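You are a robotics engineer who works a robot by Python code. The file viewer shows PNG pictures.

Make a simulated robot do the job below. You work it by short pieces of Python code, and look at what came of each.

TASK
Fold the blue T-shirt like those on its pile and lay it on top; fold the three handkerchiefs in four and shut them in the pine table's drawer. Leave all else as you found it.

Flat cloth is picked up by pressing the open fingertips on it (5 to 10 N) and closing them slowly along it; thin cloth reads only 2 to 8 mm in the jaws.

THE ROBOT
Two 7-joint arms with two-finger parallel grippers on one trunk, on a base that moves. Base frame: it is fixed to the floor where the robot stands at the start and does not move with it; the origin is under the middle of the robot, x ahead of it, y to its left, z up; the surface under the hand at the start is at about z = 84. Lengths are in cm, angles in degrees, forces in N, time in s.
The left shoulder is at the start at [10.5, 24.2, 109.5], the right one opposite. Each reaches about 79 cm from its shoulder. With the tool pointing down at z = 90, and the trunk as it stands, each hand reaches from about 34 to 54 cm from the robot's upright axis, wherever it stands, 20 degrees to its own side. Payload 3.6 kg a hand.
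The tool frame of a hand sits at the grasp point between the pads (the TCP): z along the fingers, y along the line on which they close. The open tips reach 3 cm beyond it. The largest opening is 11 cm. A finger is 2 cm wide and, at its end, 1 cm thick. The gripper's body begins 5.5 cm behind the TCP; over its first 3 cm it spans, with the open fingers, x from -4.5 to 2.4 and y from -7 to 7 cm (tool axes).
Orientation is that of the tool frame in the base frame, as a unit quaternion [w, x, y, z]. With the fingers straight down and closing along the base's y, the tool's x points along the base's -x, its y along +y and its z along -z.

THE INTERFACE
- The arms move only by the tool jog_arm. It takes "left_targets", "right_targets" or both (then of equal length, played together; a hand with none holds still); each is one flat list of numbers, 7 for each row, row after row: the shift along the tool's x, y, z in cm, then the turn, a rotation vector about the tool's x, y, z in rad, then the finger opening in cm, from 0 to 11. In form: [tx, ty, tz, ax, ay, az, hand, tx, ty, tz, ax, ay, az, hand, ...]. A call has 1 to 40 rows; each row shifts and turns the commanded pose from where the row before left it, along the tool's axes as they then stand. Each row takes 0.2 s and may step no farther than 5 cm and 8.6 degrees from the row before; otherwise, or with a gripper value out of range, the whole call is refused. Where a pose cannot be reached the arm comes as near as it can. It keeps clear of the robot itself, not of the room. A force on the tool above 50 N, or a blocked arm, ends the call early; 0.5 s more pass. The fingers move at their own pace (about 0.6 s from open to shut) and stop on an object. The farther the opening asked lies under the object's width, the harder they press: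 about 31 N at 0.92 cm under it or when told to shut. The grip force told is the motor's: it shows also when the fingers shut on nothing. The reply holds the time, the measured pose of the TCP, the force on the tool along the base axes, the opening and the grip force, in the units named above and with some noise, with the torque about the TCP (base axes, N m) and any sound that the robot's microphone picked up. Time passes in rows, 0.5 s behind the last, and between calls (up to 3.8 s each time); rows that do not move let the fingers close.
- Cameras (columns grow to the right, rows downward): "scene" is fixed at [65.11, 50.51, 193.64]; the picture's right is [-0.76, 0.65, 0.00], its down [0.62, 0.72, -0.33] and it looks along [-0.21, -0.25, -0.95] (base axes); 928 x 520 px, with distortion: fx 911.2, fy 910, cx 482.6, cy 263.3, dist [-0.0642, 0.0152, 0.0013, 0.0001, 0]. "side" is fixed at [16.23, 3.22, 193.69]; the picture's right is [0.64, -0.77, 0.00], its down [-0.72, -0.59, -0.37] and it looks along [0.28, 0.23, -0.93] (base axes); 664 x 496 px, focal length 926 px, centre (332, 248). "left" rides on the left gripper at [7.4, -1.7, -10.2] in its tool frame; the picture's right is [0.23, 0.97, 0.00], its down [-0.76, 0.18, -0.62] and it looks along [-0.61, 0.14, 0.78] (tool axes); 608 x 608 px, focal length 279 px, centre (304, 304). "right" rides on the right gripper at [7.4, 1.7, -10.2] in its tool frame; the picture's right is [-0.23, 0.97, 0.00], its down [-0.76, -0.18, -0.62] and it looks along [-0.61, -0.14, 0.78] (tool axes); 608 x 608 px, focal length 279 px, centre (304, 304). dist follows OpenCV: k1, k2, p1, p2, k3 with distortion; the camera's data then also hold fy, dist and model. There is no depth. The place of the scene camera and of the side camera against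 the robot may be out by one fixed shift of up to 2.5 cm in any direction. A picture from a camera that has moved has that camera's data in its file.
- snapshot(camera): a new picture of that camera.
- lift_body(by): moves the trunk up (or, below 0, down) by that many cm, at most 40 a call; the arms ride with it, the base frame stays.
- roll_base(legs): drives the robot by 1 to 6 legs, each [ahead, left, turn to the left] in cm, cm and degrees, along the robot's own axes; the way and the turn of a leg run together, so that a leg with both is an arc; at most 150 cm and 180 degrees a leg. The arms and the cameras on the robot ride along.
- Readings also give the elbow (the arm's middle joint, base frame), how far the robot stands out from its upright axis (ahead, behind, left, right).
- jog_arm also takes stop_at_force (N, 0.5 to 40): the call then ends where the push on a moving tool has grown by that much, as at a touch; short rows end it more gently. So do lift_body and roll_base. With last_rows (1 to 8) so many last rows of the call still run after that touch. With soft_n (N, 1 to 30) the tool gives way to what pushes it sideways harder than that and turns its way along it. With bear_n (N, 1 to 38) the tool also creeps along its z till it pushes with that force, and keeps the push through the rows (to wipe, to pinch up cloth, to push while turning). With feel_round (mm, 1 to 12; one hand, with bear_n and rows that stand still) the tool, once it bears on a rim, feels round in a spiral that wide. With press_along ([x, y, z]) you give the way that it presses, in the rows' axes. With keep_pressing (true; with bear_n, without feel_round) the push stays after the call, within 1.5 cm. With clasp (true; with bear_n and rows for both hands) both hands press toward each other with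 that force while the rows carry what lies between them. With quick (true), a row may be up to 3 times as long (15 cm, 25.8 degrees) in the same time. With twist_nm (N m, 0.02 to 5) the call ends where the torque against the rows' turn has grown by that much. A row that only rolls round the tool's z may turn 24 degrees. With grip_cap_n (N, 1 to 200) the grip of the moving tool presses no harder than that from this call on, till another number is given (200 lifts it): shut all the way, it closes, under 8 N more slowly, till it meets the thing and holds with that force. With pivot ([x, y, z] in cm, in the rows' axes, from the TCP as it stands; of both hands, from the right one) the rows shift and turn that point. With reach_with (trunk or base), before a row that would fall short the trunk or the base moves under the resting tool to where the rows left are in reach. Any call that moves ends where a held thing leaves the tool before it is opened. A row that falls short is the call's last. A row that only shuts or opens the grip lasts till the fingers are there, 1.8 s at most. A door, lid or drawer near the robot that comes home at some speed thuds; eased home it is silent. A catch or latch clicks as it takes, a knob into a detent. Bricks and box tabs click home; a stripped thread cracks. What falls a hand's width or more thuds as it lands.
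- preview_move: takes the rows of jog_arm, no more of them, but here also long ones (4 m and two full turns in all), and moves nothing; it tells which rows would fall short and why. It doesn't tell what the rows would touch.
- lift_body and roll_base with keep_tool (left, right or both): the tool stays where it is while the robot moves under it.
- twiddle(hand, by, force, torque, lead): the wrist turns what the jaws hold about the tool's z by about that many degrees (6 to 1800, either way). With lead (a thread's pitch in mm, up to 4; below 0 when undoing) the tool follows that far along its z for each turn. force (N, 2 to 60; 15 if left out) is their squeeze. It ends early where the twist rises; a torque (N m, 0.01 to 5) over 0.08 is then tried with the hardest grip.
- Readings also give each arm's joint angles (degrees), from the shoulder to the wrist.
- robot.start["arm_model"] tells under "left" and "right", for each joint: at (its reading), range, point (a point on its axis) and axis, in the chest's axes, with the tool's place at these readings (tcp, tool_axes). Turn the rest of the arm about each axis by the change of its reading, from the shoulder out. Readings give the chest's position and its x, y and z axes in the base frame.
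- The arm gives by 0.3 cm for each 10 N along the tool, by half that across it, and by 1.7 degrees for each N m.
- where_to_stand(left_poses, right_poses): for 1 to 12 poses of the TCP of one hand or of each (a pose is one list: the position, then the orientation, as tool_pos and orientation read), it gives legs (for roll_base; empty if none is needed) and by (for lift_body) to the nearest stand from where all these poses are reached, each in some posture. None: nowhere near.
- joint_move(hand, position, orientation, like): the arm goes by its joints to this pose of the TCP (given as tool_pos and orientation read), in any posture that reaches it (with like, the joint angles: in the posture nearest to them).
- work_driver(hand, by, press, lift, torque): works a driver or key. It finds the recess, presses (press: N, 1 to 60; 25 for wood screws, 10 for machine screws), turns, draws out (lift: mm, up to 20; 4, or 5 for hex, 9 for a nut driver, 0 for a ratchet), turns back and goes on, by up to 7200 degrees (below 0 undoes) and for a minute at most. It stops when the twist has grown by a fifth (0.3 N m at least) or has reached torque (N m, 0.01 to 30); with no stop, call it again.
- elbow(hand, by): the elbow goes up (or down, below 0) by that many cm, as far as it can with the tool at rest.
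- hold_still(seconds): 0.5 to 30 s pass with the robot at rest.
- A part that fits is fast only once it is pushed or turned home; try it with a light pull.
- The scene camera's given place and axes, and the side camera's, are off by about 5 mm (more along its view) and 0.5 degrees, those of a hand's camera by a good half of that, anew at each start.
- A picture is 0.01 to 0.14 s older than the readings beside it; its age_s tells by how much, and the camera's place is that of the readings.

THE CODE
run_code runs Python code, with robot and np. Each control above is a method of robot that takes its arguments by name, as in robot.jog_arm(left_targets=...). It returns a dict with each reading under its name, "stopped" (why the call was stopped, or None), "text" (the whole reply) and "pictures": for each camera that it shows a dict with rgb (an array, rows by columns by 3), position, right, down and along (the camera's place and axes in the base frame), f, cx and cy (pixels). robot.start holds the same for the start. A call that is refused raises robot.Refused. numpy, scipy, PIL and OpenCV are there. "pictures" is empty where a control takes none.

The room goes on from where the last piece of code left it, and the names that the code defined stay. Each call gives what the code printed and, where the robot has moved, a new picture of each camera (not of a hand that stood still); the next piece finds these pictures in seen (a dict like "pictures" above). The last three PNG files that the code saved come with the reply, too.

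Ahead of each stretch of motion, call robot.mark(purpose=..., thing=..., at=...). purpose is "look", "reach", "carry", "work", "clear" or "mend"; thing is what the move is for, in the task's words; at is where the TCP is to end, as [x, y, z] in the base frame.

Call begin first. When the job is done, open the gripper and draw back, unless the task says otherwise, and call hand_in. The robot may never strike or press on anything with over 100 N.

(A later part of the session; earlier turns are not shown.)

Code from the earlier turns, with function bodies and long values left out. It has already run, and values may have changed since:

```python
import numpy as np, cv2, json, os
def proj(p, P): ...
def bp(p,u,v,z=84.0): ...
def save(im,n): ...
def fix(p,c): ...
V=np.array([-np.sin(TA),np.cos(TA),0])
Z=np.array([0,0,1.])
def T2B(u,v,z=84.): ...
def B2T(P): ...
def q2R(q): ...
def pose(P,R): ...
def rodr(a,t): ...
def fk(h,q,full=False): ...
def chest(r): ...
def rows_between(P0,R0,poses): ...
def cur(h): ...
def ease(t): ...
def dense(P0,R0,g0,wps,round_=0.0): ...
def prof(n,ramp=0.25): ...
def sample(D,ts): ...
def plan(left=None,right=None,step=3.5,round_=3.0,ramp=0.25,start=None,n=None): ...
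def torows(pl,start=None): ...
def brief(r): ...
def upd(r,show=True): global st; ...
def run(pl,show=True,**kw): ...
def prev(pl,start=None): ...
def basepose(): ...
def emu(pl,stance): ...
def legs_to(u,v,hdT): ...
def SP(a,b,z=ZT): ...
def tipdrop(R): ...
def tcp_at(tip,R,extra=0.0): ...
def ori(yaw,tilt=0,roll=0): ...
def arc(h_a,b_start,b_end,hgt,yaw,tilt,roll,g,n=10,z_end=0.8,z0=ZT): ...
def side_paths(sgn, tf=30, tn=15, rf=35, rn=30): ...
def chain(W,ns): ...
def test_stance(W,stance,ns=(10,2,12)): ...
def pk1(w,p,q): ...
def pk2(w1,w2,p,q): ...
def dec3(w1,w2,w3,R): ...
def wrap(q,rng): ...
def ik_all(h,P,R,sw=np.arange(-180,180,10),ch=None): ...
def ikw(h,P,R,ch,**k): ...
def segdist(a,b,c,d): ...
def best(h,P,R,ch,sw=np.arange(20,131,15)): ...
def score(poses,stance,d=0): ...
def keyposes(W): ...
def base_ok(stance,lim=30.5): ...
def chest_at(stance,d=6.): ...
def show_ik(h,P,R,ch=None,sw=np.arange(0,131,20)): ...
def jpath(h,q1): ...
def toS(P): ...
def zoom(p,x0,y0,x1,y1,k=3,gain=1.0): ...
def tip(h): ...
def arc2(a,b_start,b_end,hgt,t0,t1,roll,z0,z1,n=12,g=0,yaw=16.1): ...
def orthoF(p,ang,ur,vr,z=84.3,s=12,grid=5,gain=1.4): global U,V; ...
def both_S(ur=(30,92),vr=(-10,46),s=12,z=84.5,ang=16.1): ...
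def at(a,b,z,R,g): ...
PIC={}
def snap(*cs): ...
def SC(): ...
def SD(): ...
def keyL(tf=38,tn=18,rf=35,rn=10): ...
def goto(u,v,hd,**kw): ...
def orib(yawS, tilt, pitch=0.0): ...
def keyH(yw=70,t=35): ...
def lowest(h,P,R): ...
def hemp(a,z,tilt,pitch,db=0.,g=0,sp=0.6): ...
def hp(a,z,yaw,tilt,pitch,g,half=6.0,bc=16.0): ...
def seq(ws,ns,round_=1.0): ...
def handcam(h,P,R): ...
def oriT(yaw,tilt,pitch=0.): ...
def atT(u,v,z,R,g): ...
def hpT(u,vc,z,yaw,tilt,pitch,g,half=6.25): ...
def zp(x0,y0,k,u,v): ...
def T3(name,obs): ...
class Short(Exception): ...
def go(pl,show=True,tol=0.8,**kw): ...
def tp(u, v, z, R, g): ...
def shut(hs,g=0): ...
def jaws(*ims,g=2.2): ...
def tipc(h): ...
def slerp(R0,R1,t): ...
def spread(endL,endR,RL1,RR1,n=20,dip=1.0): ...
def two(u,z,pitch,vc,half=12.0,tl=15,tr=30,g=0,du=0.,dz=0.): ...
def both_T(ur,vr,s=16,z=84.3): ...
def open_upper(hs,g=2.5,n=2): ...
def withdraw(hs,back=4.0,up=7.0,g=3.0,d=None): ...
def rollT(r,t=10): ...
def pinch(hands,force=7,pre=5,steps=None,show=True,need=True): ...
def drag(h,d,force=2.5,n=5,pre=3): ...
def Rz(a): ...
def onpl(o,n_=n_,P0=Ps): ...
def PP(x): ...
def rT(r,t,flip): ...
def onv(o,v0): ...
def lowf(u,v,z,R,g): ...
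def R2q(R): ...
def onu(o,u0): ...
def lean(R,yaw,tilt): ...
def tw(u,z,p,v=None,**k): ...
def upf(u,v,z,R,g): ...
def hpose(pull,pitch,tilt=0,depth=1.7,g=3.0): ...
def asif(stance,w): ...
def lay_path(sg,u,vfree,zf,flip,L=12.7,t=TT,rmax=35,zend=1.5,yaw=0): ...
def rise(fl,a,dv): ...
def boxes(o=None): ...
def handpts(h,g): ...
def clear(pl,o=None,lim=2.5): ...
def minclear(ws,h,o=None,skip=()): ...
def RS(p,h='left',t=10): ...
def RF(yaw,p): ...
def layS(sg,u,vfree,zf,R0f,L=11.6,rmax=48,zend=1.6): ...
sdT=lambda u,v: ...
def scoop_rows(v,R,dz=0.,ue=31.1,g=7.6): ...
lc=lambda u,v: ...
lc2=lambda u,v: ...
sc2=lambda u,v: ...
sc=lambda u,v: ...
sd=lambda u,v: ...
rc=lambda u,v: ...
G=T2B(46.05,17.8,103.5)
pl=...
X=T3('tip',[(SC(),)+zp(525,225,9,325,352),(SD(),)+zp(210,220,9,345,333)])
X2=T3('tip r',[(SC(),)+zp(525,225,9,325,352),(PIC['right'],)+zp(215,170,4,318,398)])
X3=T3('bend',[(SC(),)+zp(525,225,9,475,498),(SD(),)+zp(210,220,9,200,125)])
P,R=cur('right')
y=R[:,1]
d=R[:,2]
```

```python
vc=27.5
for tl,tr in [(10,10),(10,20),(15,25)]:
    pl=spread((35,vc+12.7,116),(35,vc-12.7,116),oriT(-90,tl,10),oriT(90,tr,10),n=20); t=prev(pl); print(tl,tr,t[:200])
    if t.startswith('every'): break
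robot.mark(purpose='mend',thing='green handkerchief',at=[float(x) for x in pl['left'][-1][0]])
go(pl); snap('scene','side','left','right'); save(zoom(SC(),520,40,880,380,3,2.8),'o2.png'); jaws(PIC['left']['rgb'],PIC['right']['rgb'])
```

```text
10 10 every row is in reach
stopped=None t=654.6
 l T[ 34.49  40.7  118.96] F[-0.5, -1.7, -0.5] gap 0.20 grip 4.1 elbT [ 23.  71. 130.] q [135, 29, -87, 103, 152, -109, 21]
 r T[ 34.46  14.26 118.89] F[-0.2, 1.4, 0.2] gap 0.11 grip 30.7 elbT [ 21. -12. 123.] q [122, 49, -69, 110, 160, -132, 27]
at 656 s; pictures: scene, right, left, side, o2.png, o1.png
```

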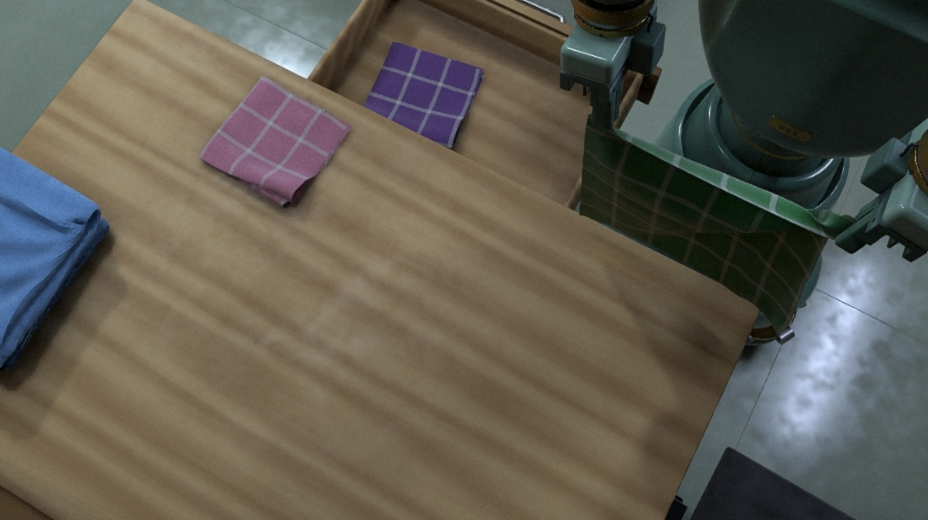

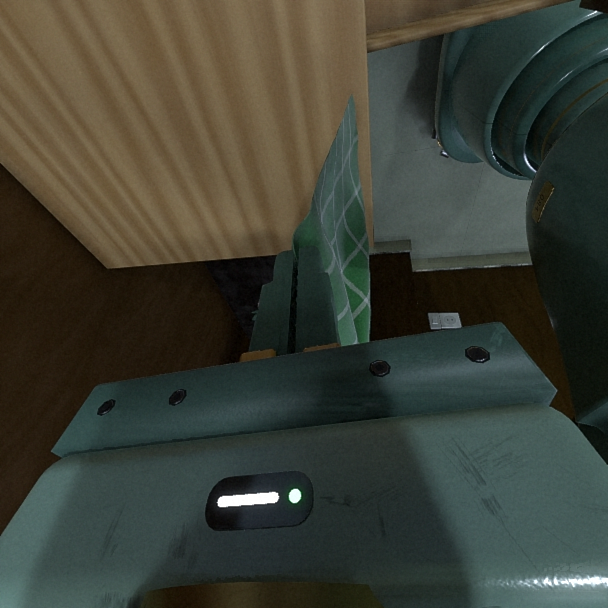

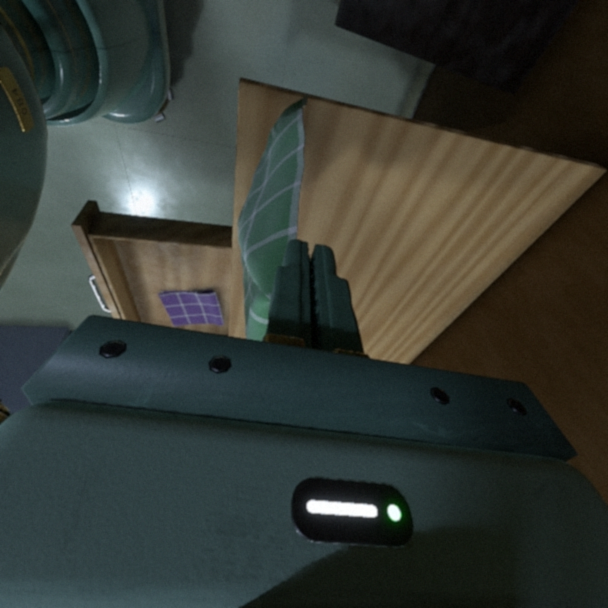

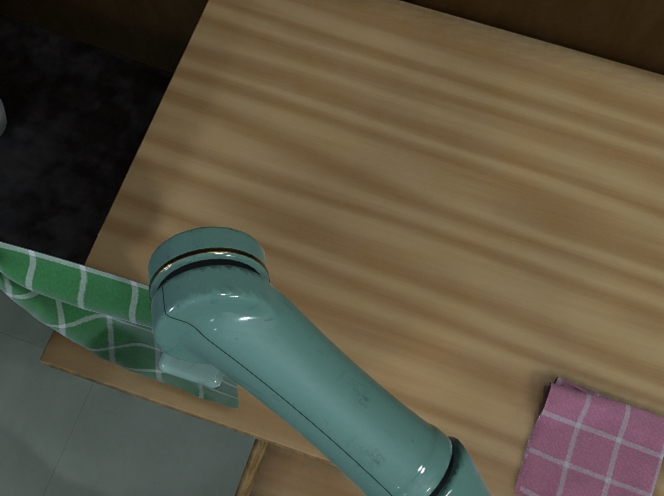

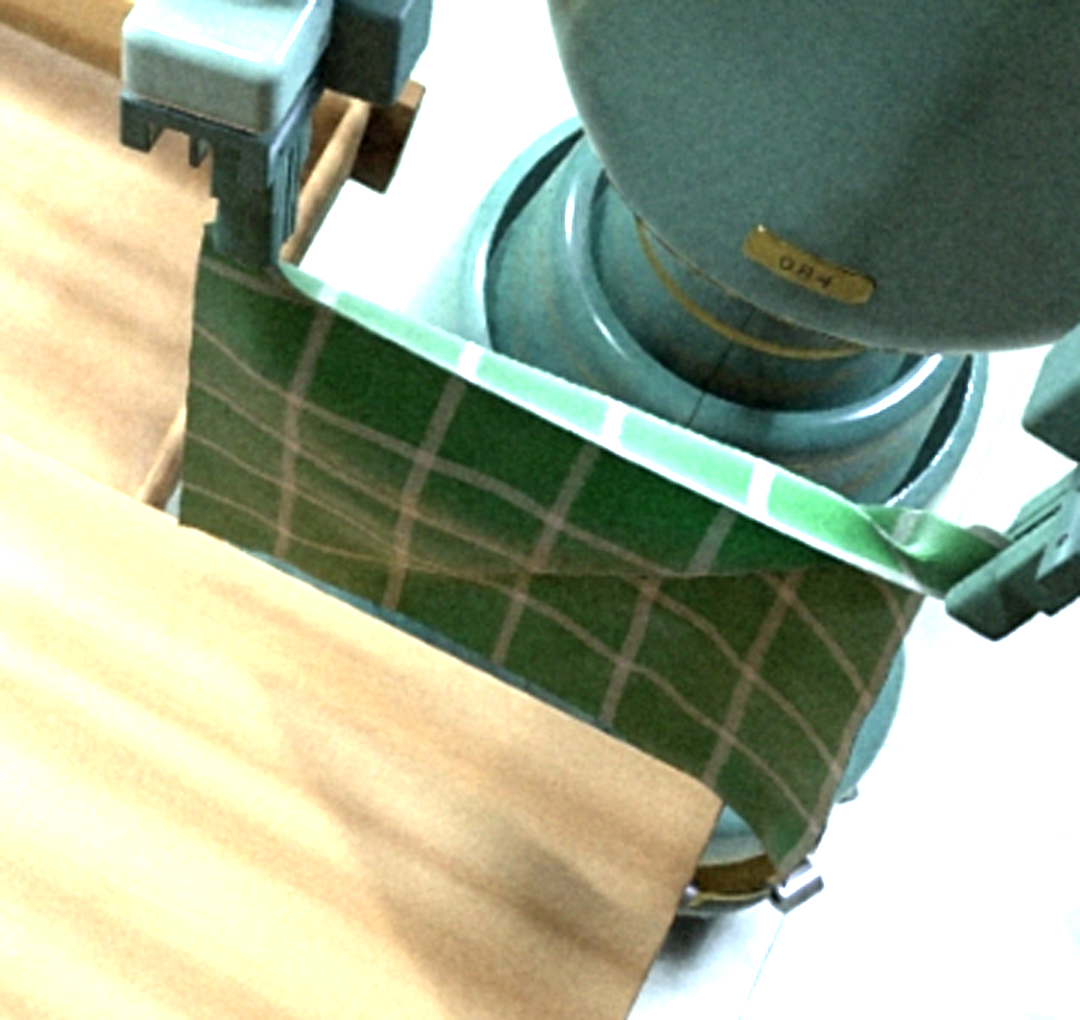

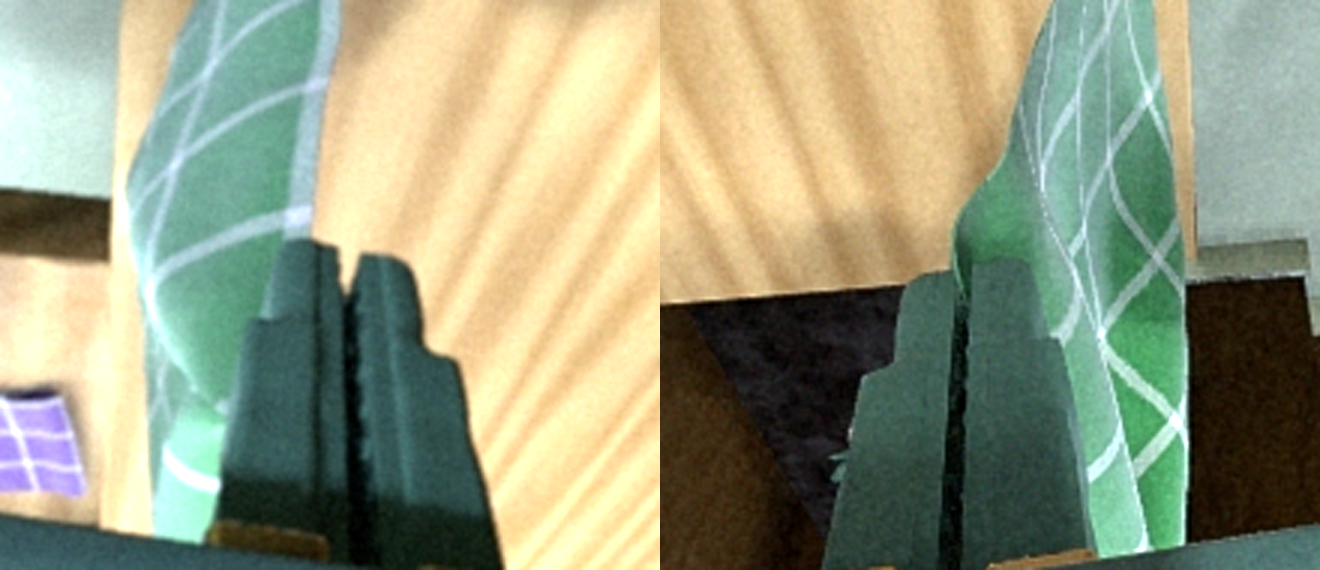

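```python
for RR1,pr in [(oriT(90,25,15),(42,16,127)),(oriT(90,30,25),(42,17,127))]:
    RL=oriT(-90,68)
    pl=spread((42,pr[1]+9,104.5),pr,RL,RR1,n=18,dip=0.5); P,R,_=pl['left'][-1]; sR=pl['right'][-1]
    p2=plan(left=[(P+V*6+Z*0.5,R,4.0)],n=5,start={'left':(P,R,3.0)})
    pl['left']+=[(P,R,3.0)]*3+p2['left']; pl['right']+=[sR]*8
    t=prev(pl); print(t[:200])
    if t.startswith('every'): break
robot.mark(purpose='mend',thing='green handkerchief, twisted corner',at=[float(x) for x in pl['left'][-1][0]])
go(pl); upd(robot.hold_still(seconds=1.2),False); snap('scene','side','left','right')
```

```text
every row is in reach
stopped=None t=662.4
 l T[ 42.01  33.9  106.14] F[-2.7, -1.7, -1.0] gap 3.91 grip 0.0 elbT [ 25.  74. 105.] q [80, 34, -62, 100, 129, -59, -24]
 r T[ 41.34  14.78 129.59] F[-0.1, -0.4, 0.0] gap 0.11 grip 30.2 elbT [ 23.  -8. 126.] q [126, 39, -62, 81, 161, -135, 13]
at 666 s; pictures: scene, right, left, side
```

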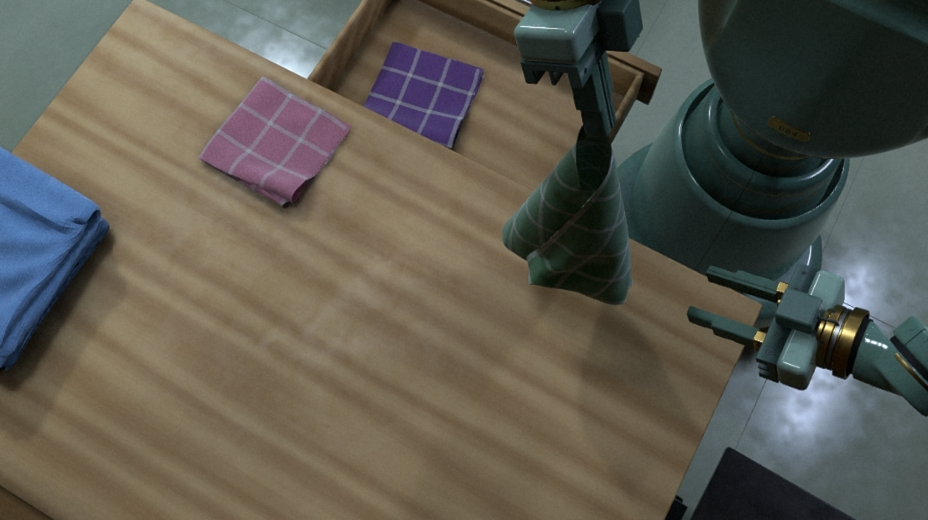

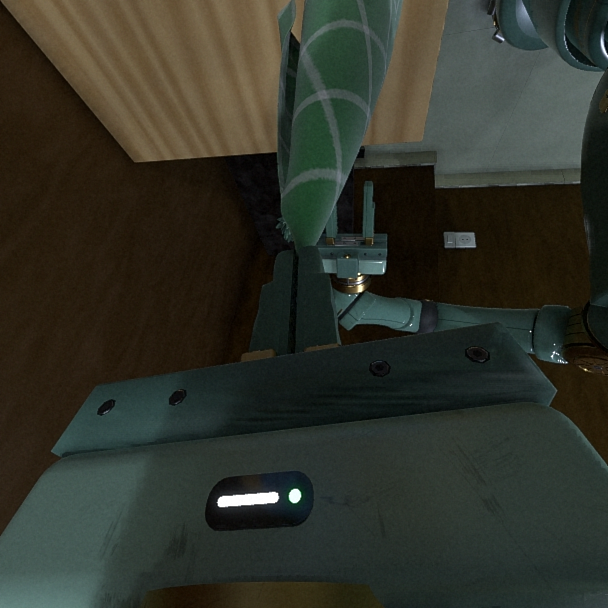

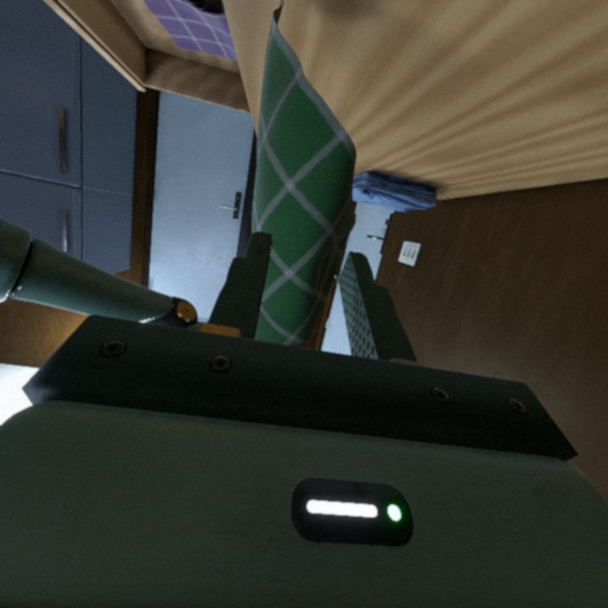

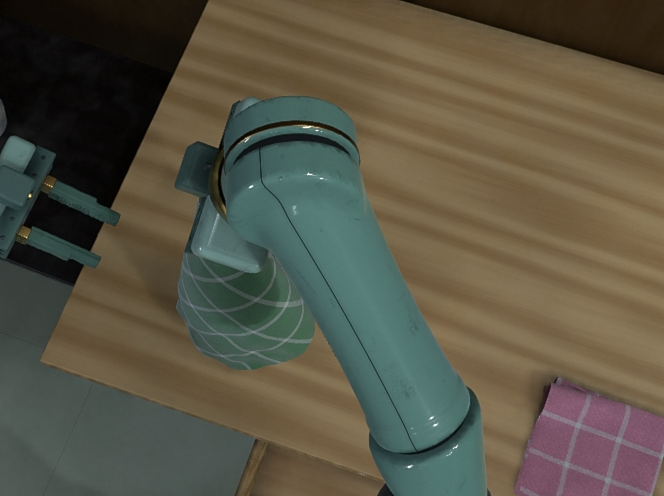

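```python
save(zoom(SC(),490,125,645,315,5.5,3.4),'o1.png')
save(np.hstack([zoom(PIC['left'],240,0,400,350,3,3.6),zoom(PIC['right'],255,0,335,175,6,2.8)]),'o2.png')
```

```text
at 666 s; pictures: o1.png, o2.png
```

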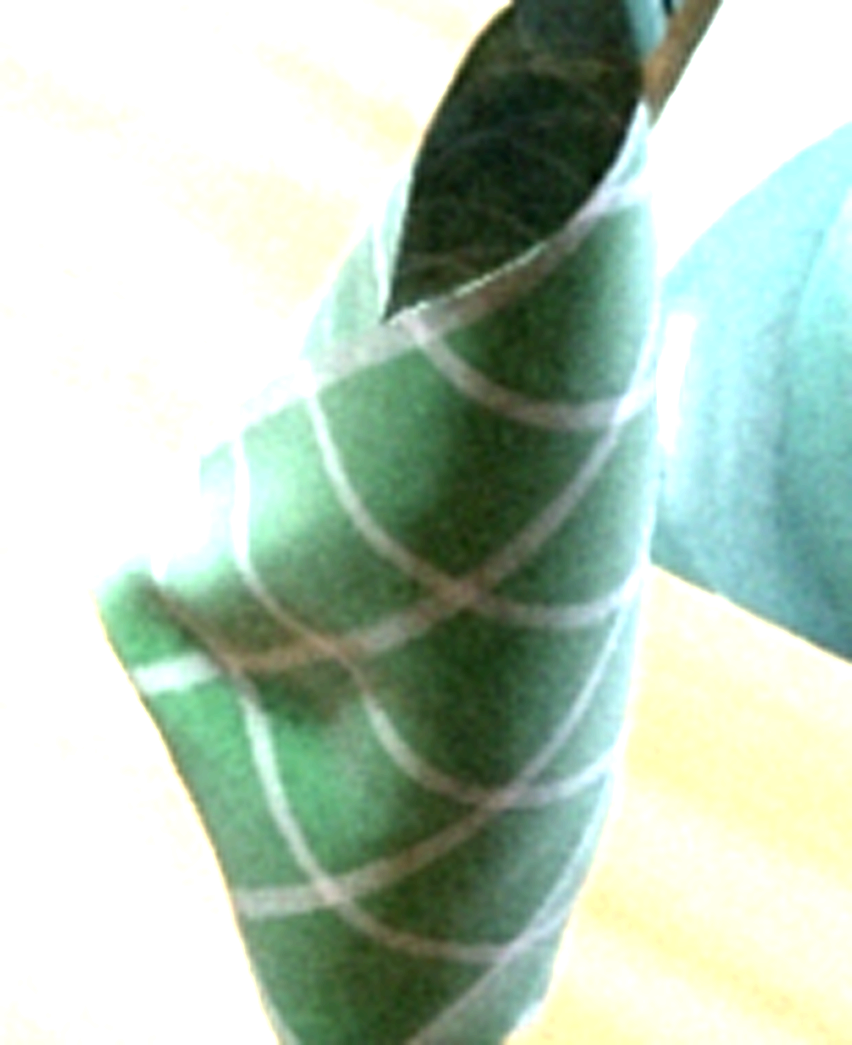

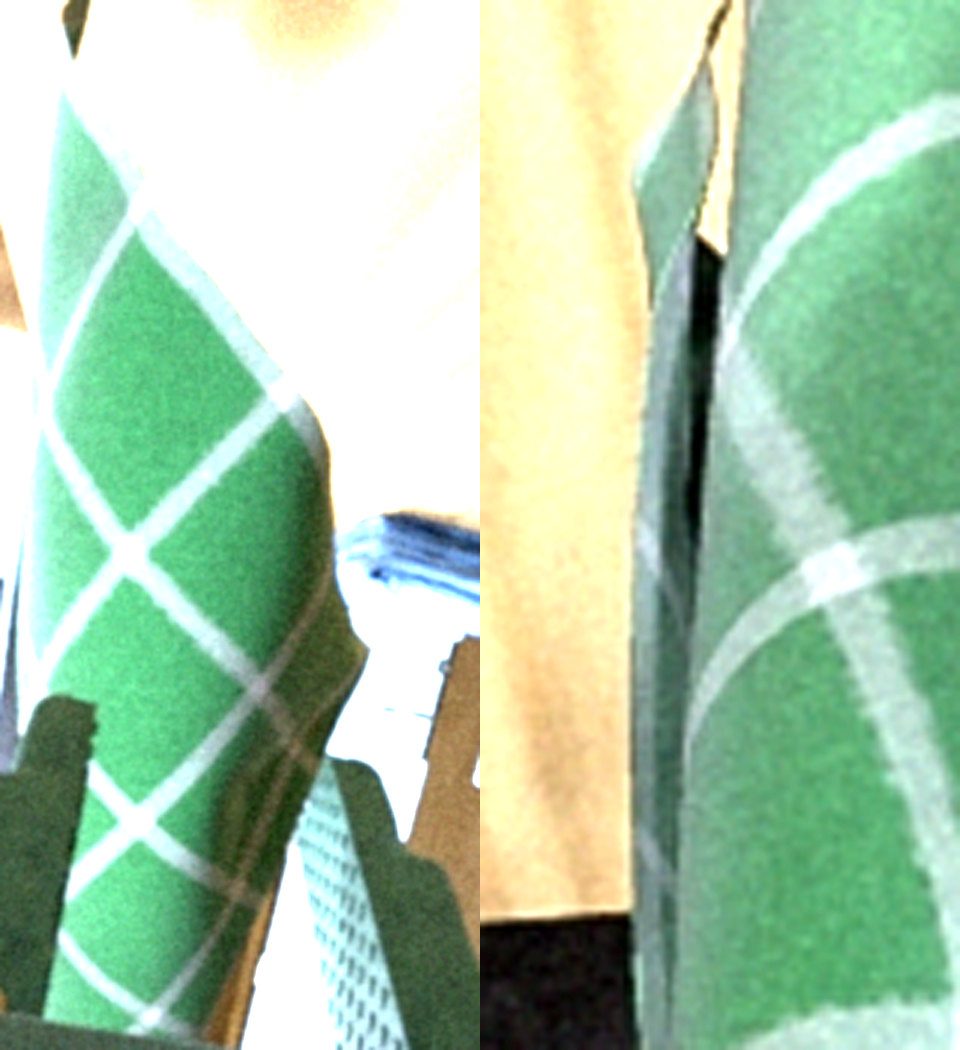

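```python
snap('scene','side','left','right')
save(zoom(SC(),485,125,645,325,5,2.6),'o1.png')
save(np.hstack([zoom(PIC['left'],240,0,400,350,3,2.6),zoom(PIC['right'],245,0,335,175,6,2.6)]),'o2.png')
```

```text
at 671 s; pictures: o1.png, o2.png
```

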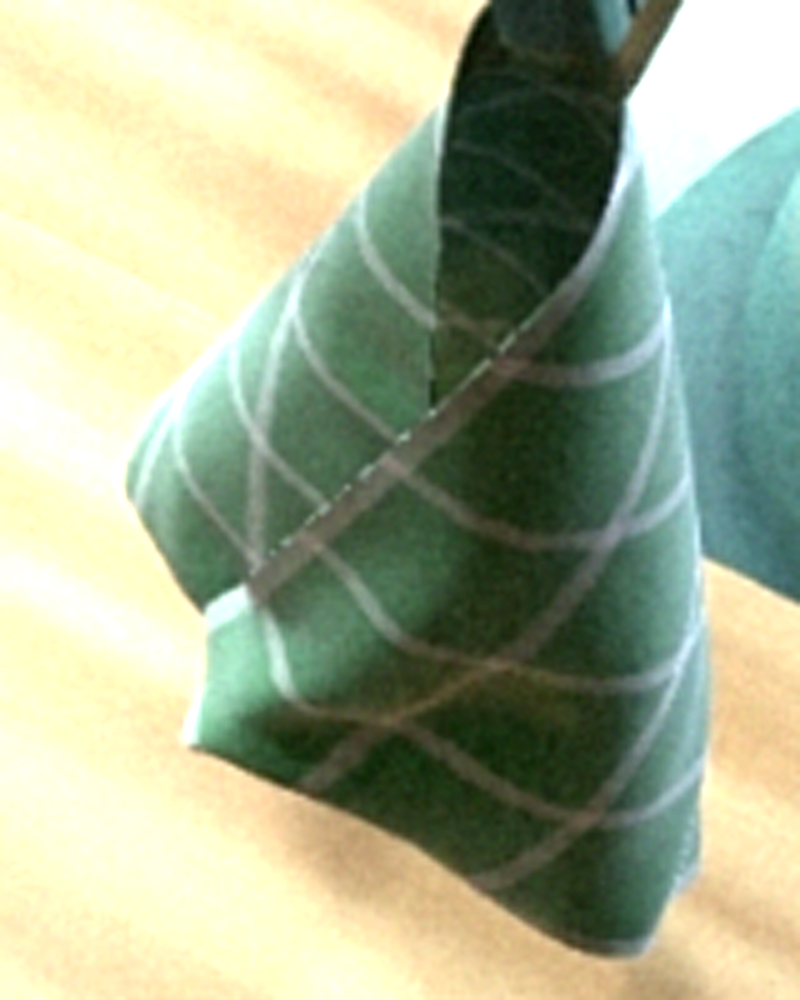

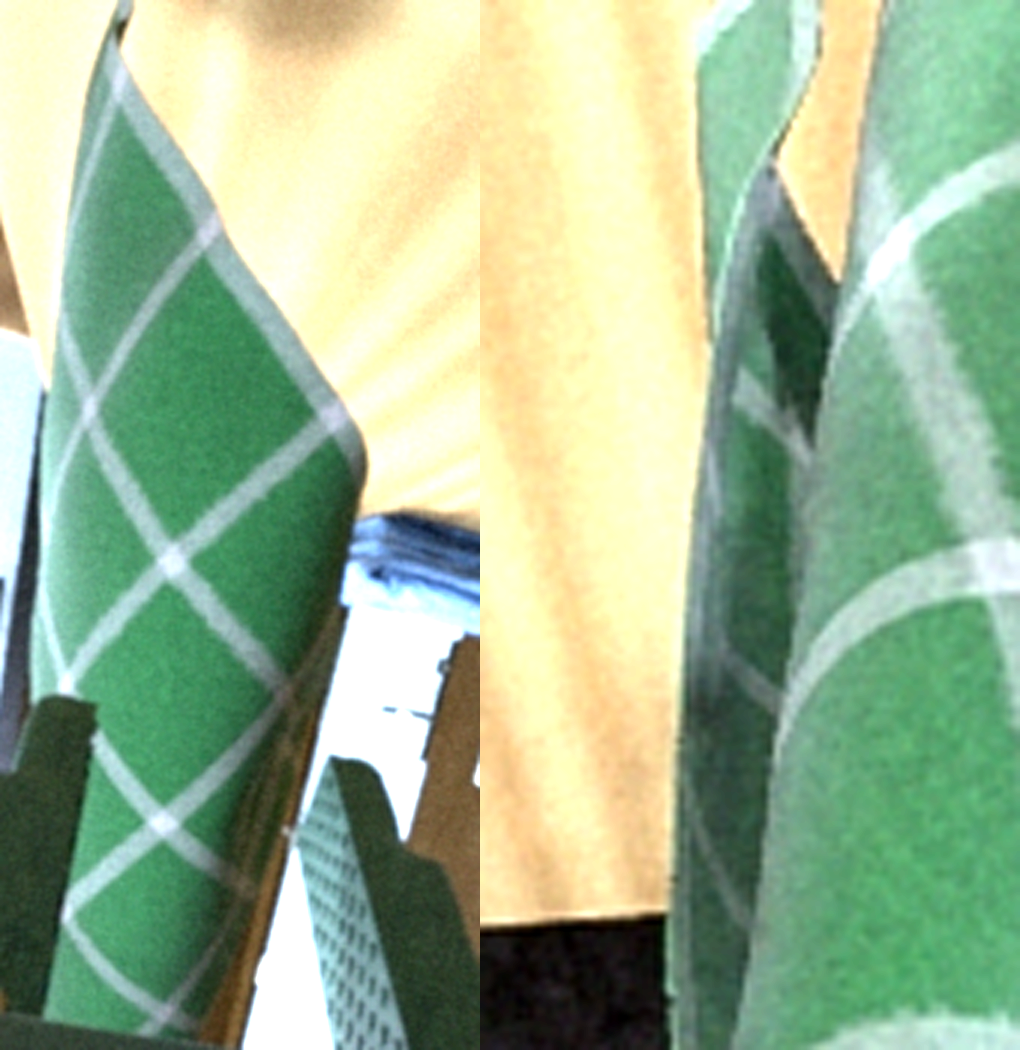

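```python
sc=lambda u,v:(SC(),)+zp(485,125,5,u,v); rc=lambda u,v:(PIC['right'],)+zp(245,0,6,u-480,v)
T3('line1',[sc(255,590),rc(775,150)]); T3('bend',[sc(215,612),rc(812,40)]); T3('tip?',[sc(188,742),rc(703,45)]); T3('tip left',[sc(188,742),(PIC['left'],)+zp(240,0,3,345,600)])
R0=tipc('right'); RR0=cur('right')[1]
for z in (101,102,103,104): X=bp(*sc(188,742),z); print(z,B2T(X).round(1),round(np.linalg.norm(X-R0),1),(proj(PIC['right'],X)-[245,0])*6+[480,0])
Cx=bp(*sc(188,742),103)
for ang,pos in [(-130,(42,13,127)),(-150,(42,13,127)),(-150,(40,12,126)),(200,(42,13,127))]:
    ws=[tp(*(B2T(R0)+(np.array(pos)-B2T(R0))*f),Rz(ang*f)@RR0,0) for f in (0.33,0.66,1)]
    print(ang,pos,B2T(T2B(*pos)+Rz(ang)@(Cx-R0)).round(1),prev(plan(right=ws,n=28))[:200])
```

```text
line1 [ 45.8  13.6 105.9] [0.11 0.11]
bend [ 45.7  13.1 103.8] [0.16 0.16]
tip? [ 47.8  13.6 101.5] [0.1 0.1]
tip left [47.7 13.4 99.6] [0.46 0.46]
101 [ 47.7  13.4 101. ] 26.7 [706.09614864   5.36636383]
102 [ 48.1  13.6 102. ] 25.8 [675.37651337  51.89370464]
103 [ 48.4  13.7 103. ] 24.9 [644.08677114  99.28451798]
104 [ 48.7  13.8 104. ] 24.0 [612.2109029  147.56306596]
-130 (42, 13, 127) [ 36.1   9.7 103.1] right hand would fall short: row 24 (row 24: joint 5 at its end (1 is at the shoulder); short by 0.1 cm and 3.0 degrees; the last pose is in reach with the trunk moved by 5.0 cm; with reach_with the r
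-150 (42, 13, 127) [ 35.3  11.9 103.1] right hand would fall short: row 21, 22, 23, 24, 25 (row 21: joint 5 at its end (1 is at the shoulder); short by 0.1 cm and 7.0 degrees; another posture of the arm reaches the last pose; with reach_wi
-150 (40, 12, 126) [ 33.3  10.9 102.1] right hand would fall short: row 21, 22, 23, 24, 25, 26 (row 21: joint 5 at its end (1 is at the shoulder); short by 0.1 cm and 6.0 degrees; another posture of the arm reaches the last pose; with reac
200 (42, 13, 127) [ 35.2  13.1 103.1] right hand would fall short: row 3, 4, 5, 6, 7, 8, 9, 10, 11, 12, 13, 14, 15, 16, 17, 18, 19, 20, 21, 22, 23, 24, 25, 26, 27, 28 (row 3: joint 5 at its end (1 is at the shoulder); short by 0.1 cm and
at 672 s; pictures: scene, side
```

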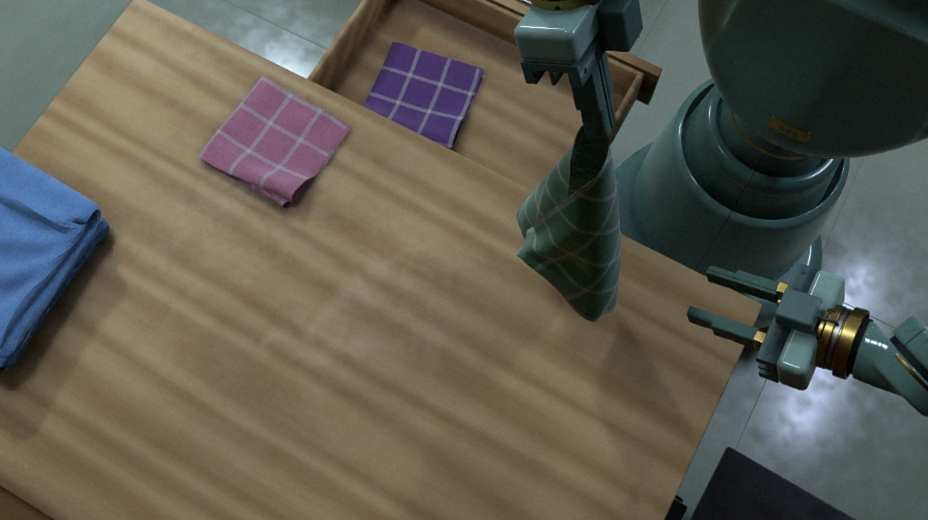

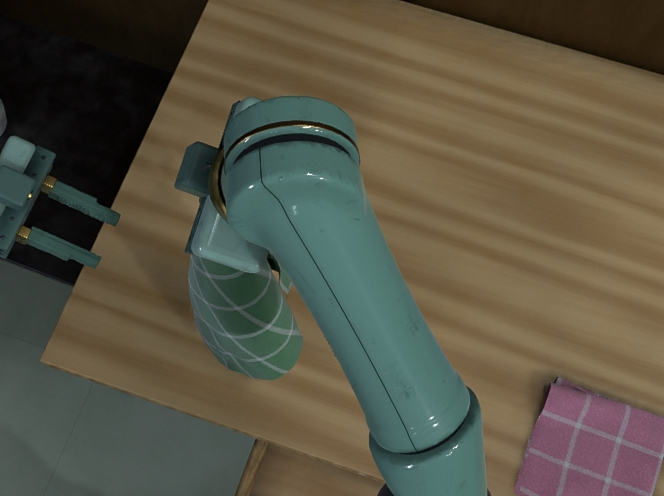

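```python
ims=[]
for i in range(12):
    r=robot.snapshot(camera='scene'); p=r['pictures']['scene']; ims.append(zoom(p,480,125,650,335,1.6,2.4)); print(r.get('clock'),end=' ')
save(np.vstack([np.hstack(ims[:6]),np.hstack(ims[6:])]),'o1.png')
```

```text
None None None None None None None None None None None None
at 672 s; pictures: o1.png
```

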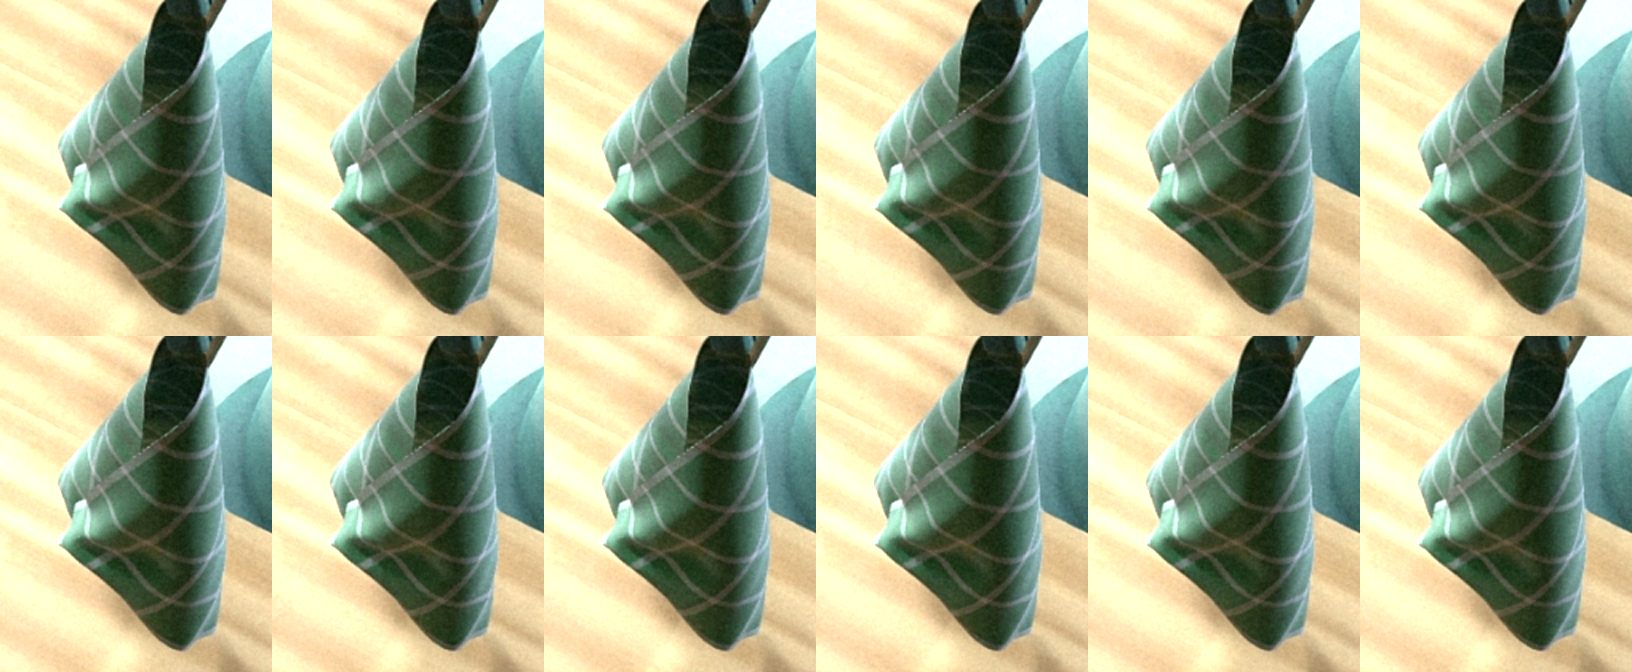

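```python
p0=B2T(R0); good=None
for ang,tl,pt in [(-170,10,20),(-170,0,25),(-170,-10,25),(-160,-15,20)]:
    pos=np.array((44,15,126.5))
    ws=[tp(*(p0+(pos-p0)*f),oriT(90+ang*f,25+(tl-25)*f,15+(pt-15)*f),0) for f in (0.25,0.5,0.75,1)]
    RRe=ws[-1][1]; p1=plan(right=ws,n=28); p2=plan(right=[tp(44,15,122,RRe,0)],n=6,start={'right':p1['right'][-1]})
    pl={'right':p1['right']+p2['right']}; t=prev(pl); print(ang,tl,pt,t[:160])
    if t.startswith('every'): good=pl; break
robot.mark(purpose='mend',thing='green handkerchief',at=[float(x) for x in good['right'][-1][0]])
go(good); upd(robot.hold_still(seconds=1.5),False); snap('scene','side','left','right')
save(np.hstack([zoom(SC(),490,135,660,345,4,2.6),zoom(SD(),150,170,320,380,4,1.6)]),'o1.png'); save(zoom(PIC['left'],200,0,420,350,3,2.6),'o2.png')
```

```text
-170 10 20 every row is in reach
stopped=None t=679.5
 l T[ 42.03  33.87 106.14] F[-2.8, -1.8, -0.8] gap 3.91 grip 0.0 elbT [ 25.  74. 105.] q [80, 34, -62, 100, 129, -59, -24]
 r T[ 42.95  15.58 124.69] F[0.5, -0.5, -0.8] gap 0.11 grip 30.6 elbT [ 17.  -2. 137.] q [159, 28, -119, 89, 151, -109, 167]
at 681 s; pictures: scene, right, side, o1.png, o2.png
```

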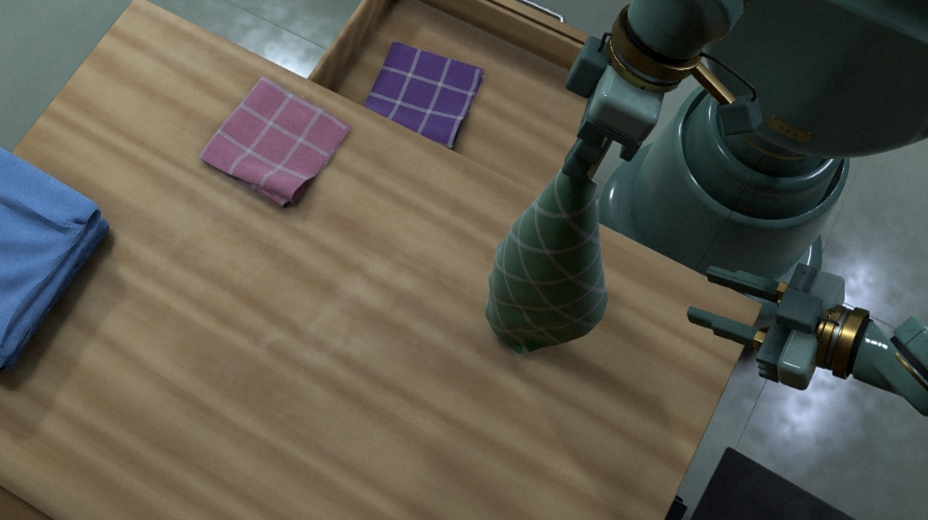

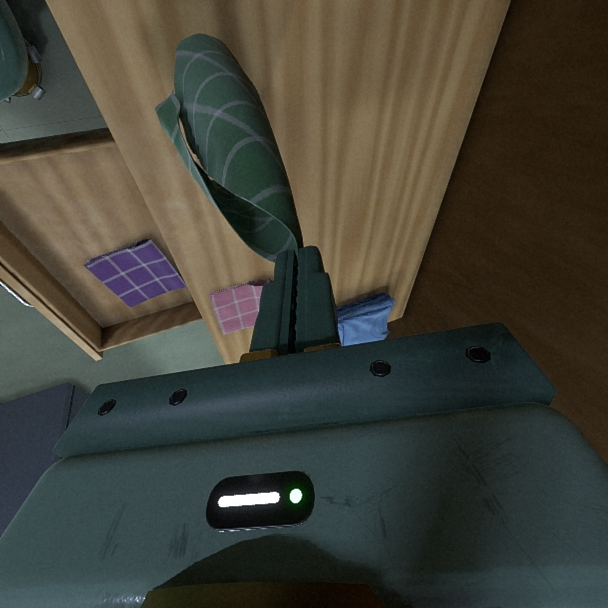

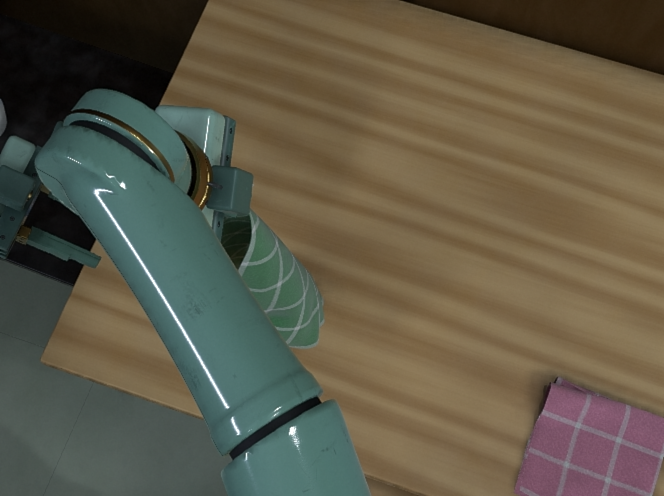

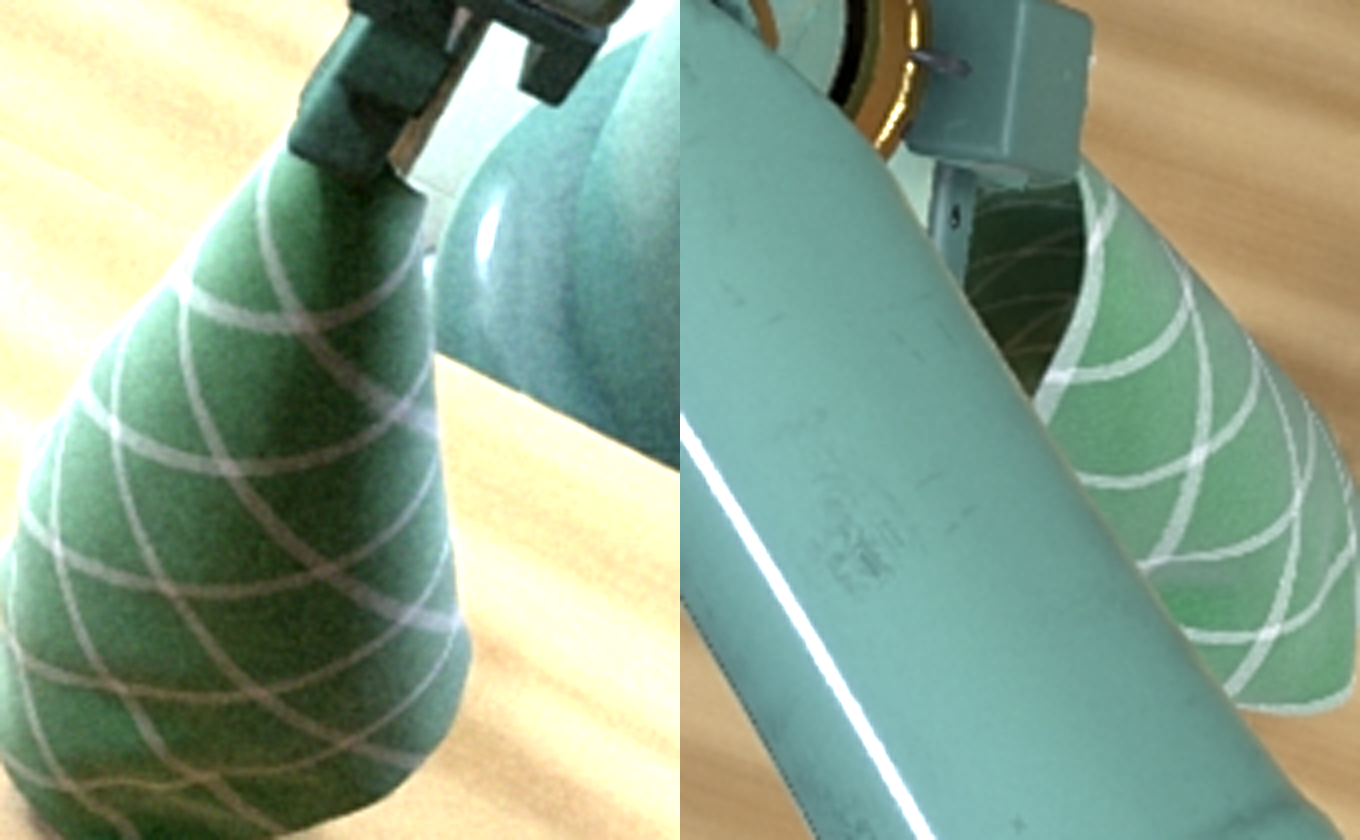

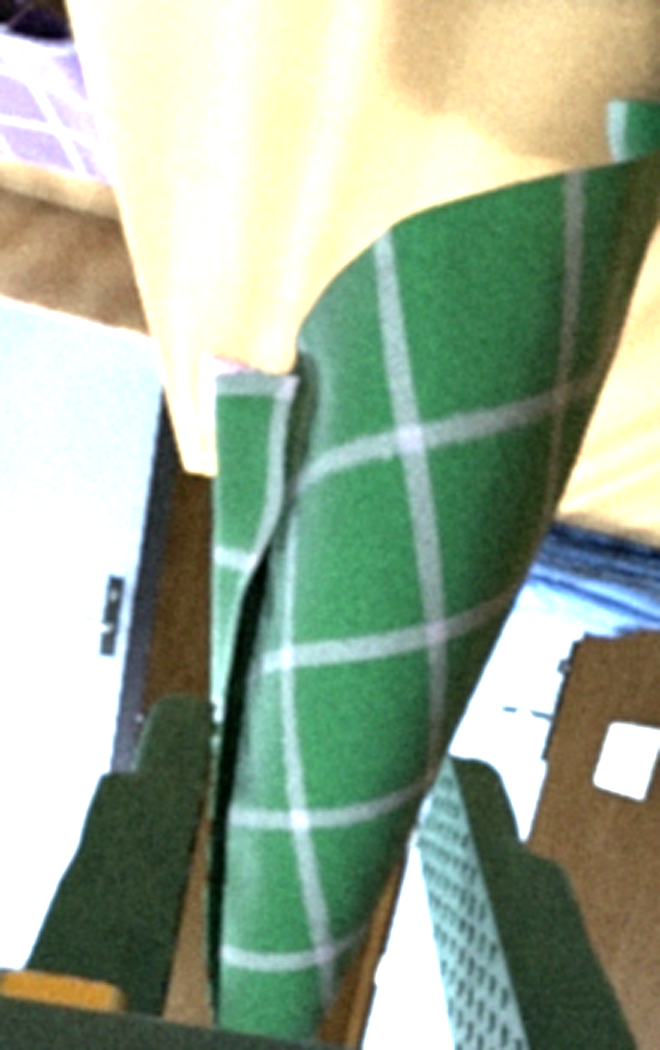

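```python
old=PIC['right']['rgb'].copy(); snap('scene','side','left','right')
print(np.abs(old[30:240,140:300].astype(float)-PIC['right']['rgb'][30:240,140:300]).mean())
save(np.hstack([zoom(PIC['left'],255,100,335,220,8,2.6),zoom(PIC['right'],140,75,230,195,8,2.6)]),'o1.png')
```

```text
5.652470238095238
at 681 s; pictures: o1.png
```

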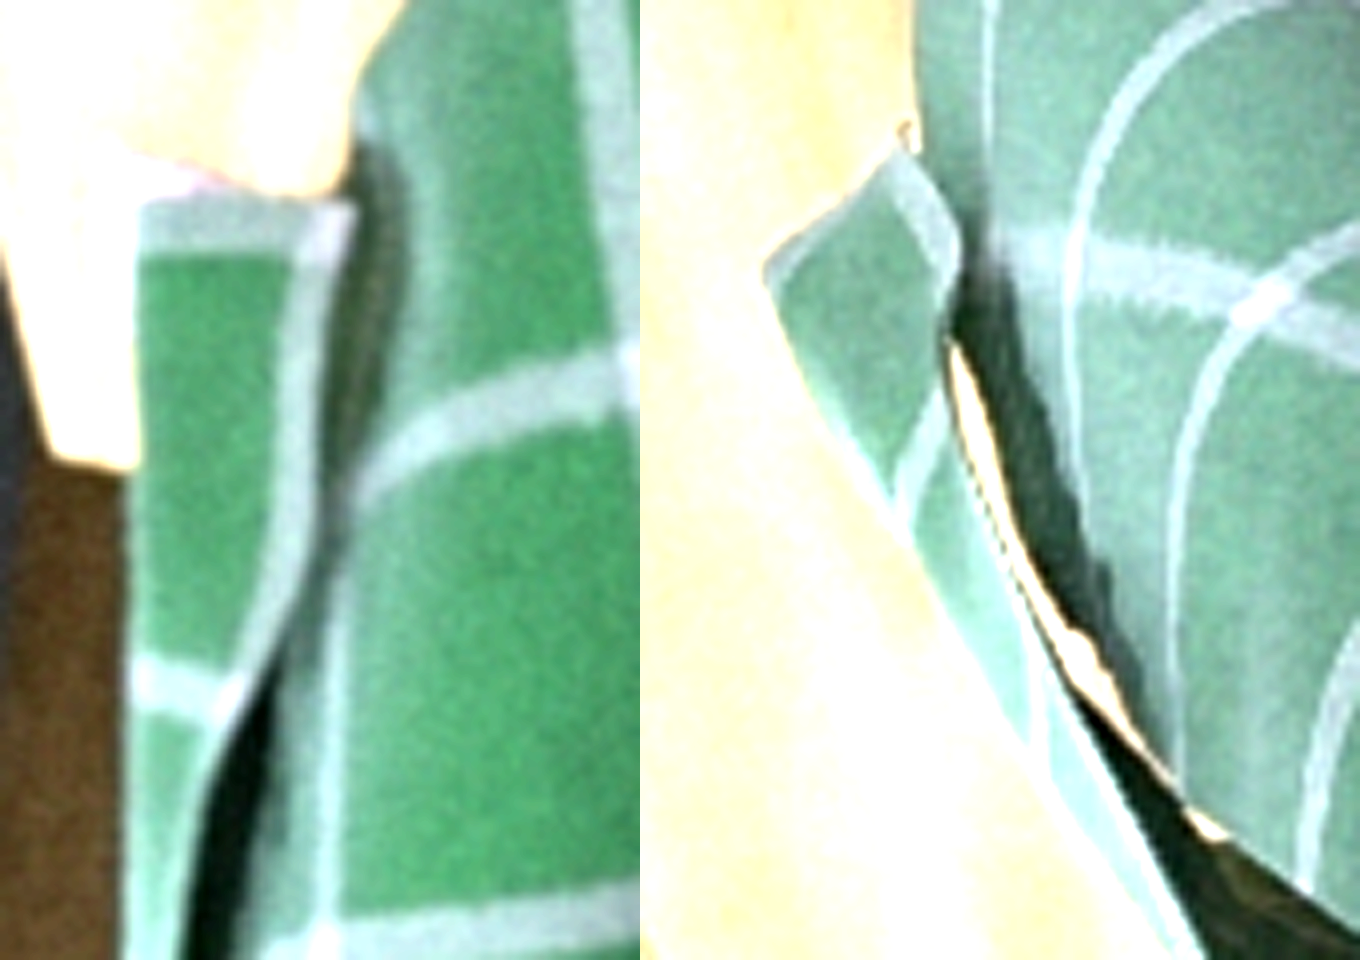

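```python
lc=lambda u,v:(PIC['left'],)+zp(255,100,8,u,v); rc=lambda u,v:(PIC['right'],)+zp(140,75,8,u-640,v)
T3('tip',[lc(355,200),rc(905,128)]); T3('tip b',[lc(355,200),rc(960,245)]); T3('tip c',[lc(355,200),rc(900,150)])
T3('line',[lc(228,715),rc(948,375)]); T3('bulge',[lc(140,205),rc(765,270)]); T3('hem mid',[lc(318,480),rc(958,260)])
T3('cone cross',[(PIC['left'],)+zp(200,0,3,410,440),rc(1255,305)]); T3('cone cross2',[lc(350,490),rc(1072,258)])
T3('lower tip',[(PIC['left'],)+zp(200,0,3,300,345),rc(915,20)])
print(B2T(PIC['left']['position']),B2T(PIC['right']['position']))
save(zoom(PIC['left'],200,0,500,350,2.6,2.6),'o2.png')
```

```text
tip [40.6 18.7 95.1] [0.06 0.06]
tip b [40.7 17.3 94.7] [0.16 0.16]
tip c [40.5 18.4 95.1] [0.02 0.02]
line [ 40.2  17.2 100.4] [0.01 0.01]
bulge [38.3 17.5 95.4] [0.1 0.1]
hem mid [40.7 17.7 97.7] [0.02 0.02]
cone cross [44.5 16.3 95.4] [0.02 0.02]
cone cross2 [41.6 17.6 97.7] [0.49 0.49]
lower tip [40.8 19.7 94.7] [0.37 0.37]
[ 40.36109192  46.24123656 103.21      ] [ 40.0562901   24.68453005 133.1       ]
at 681 s; pictures: o2.png
```

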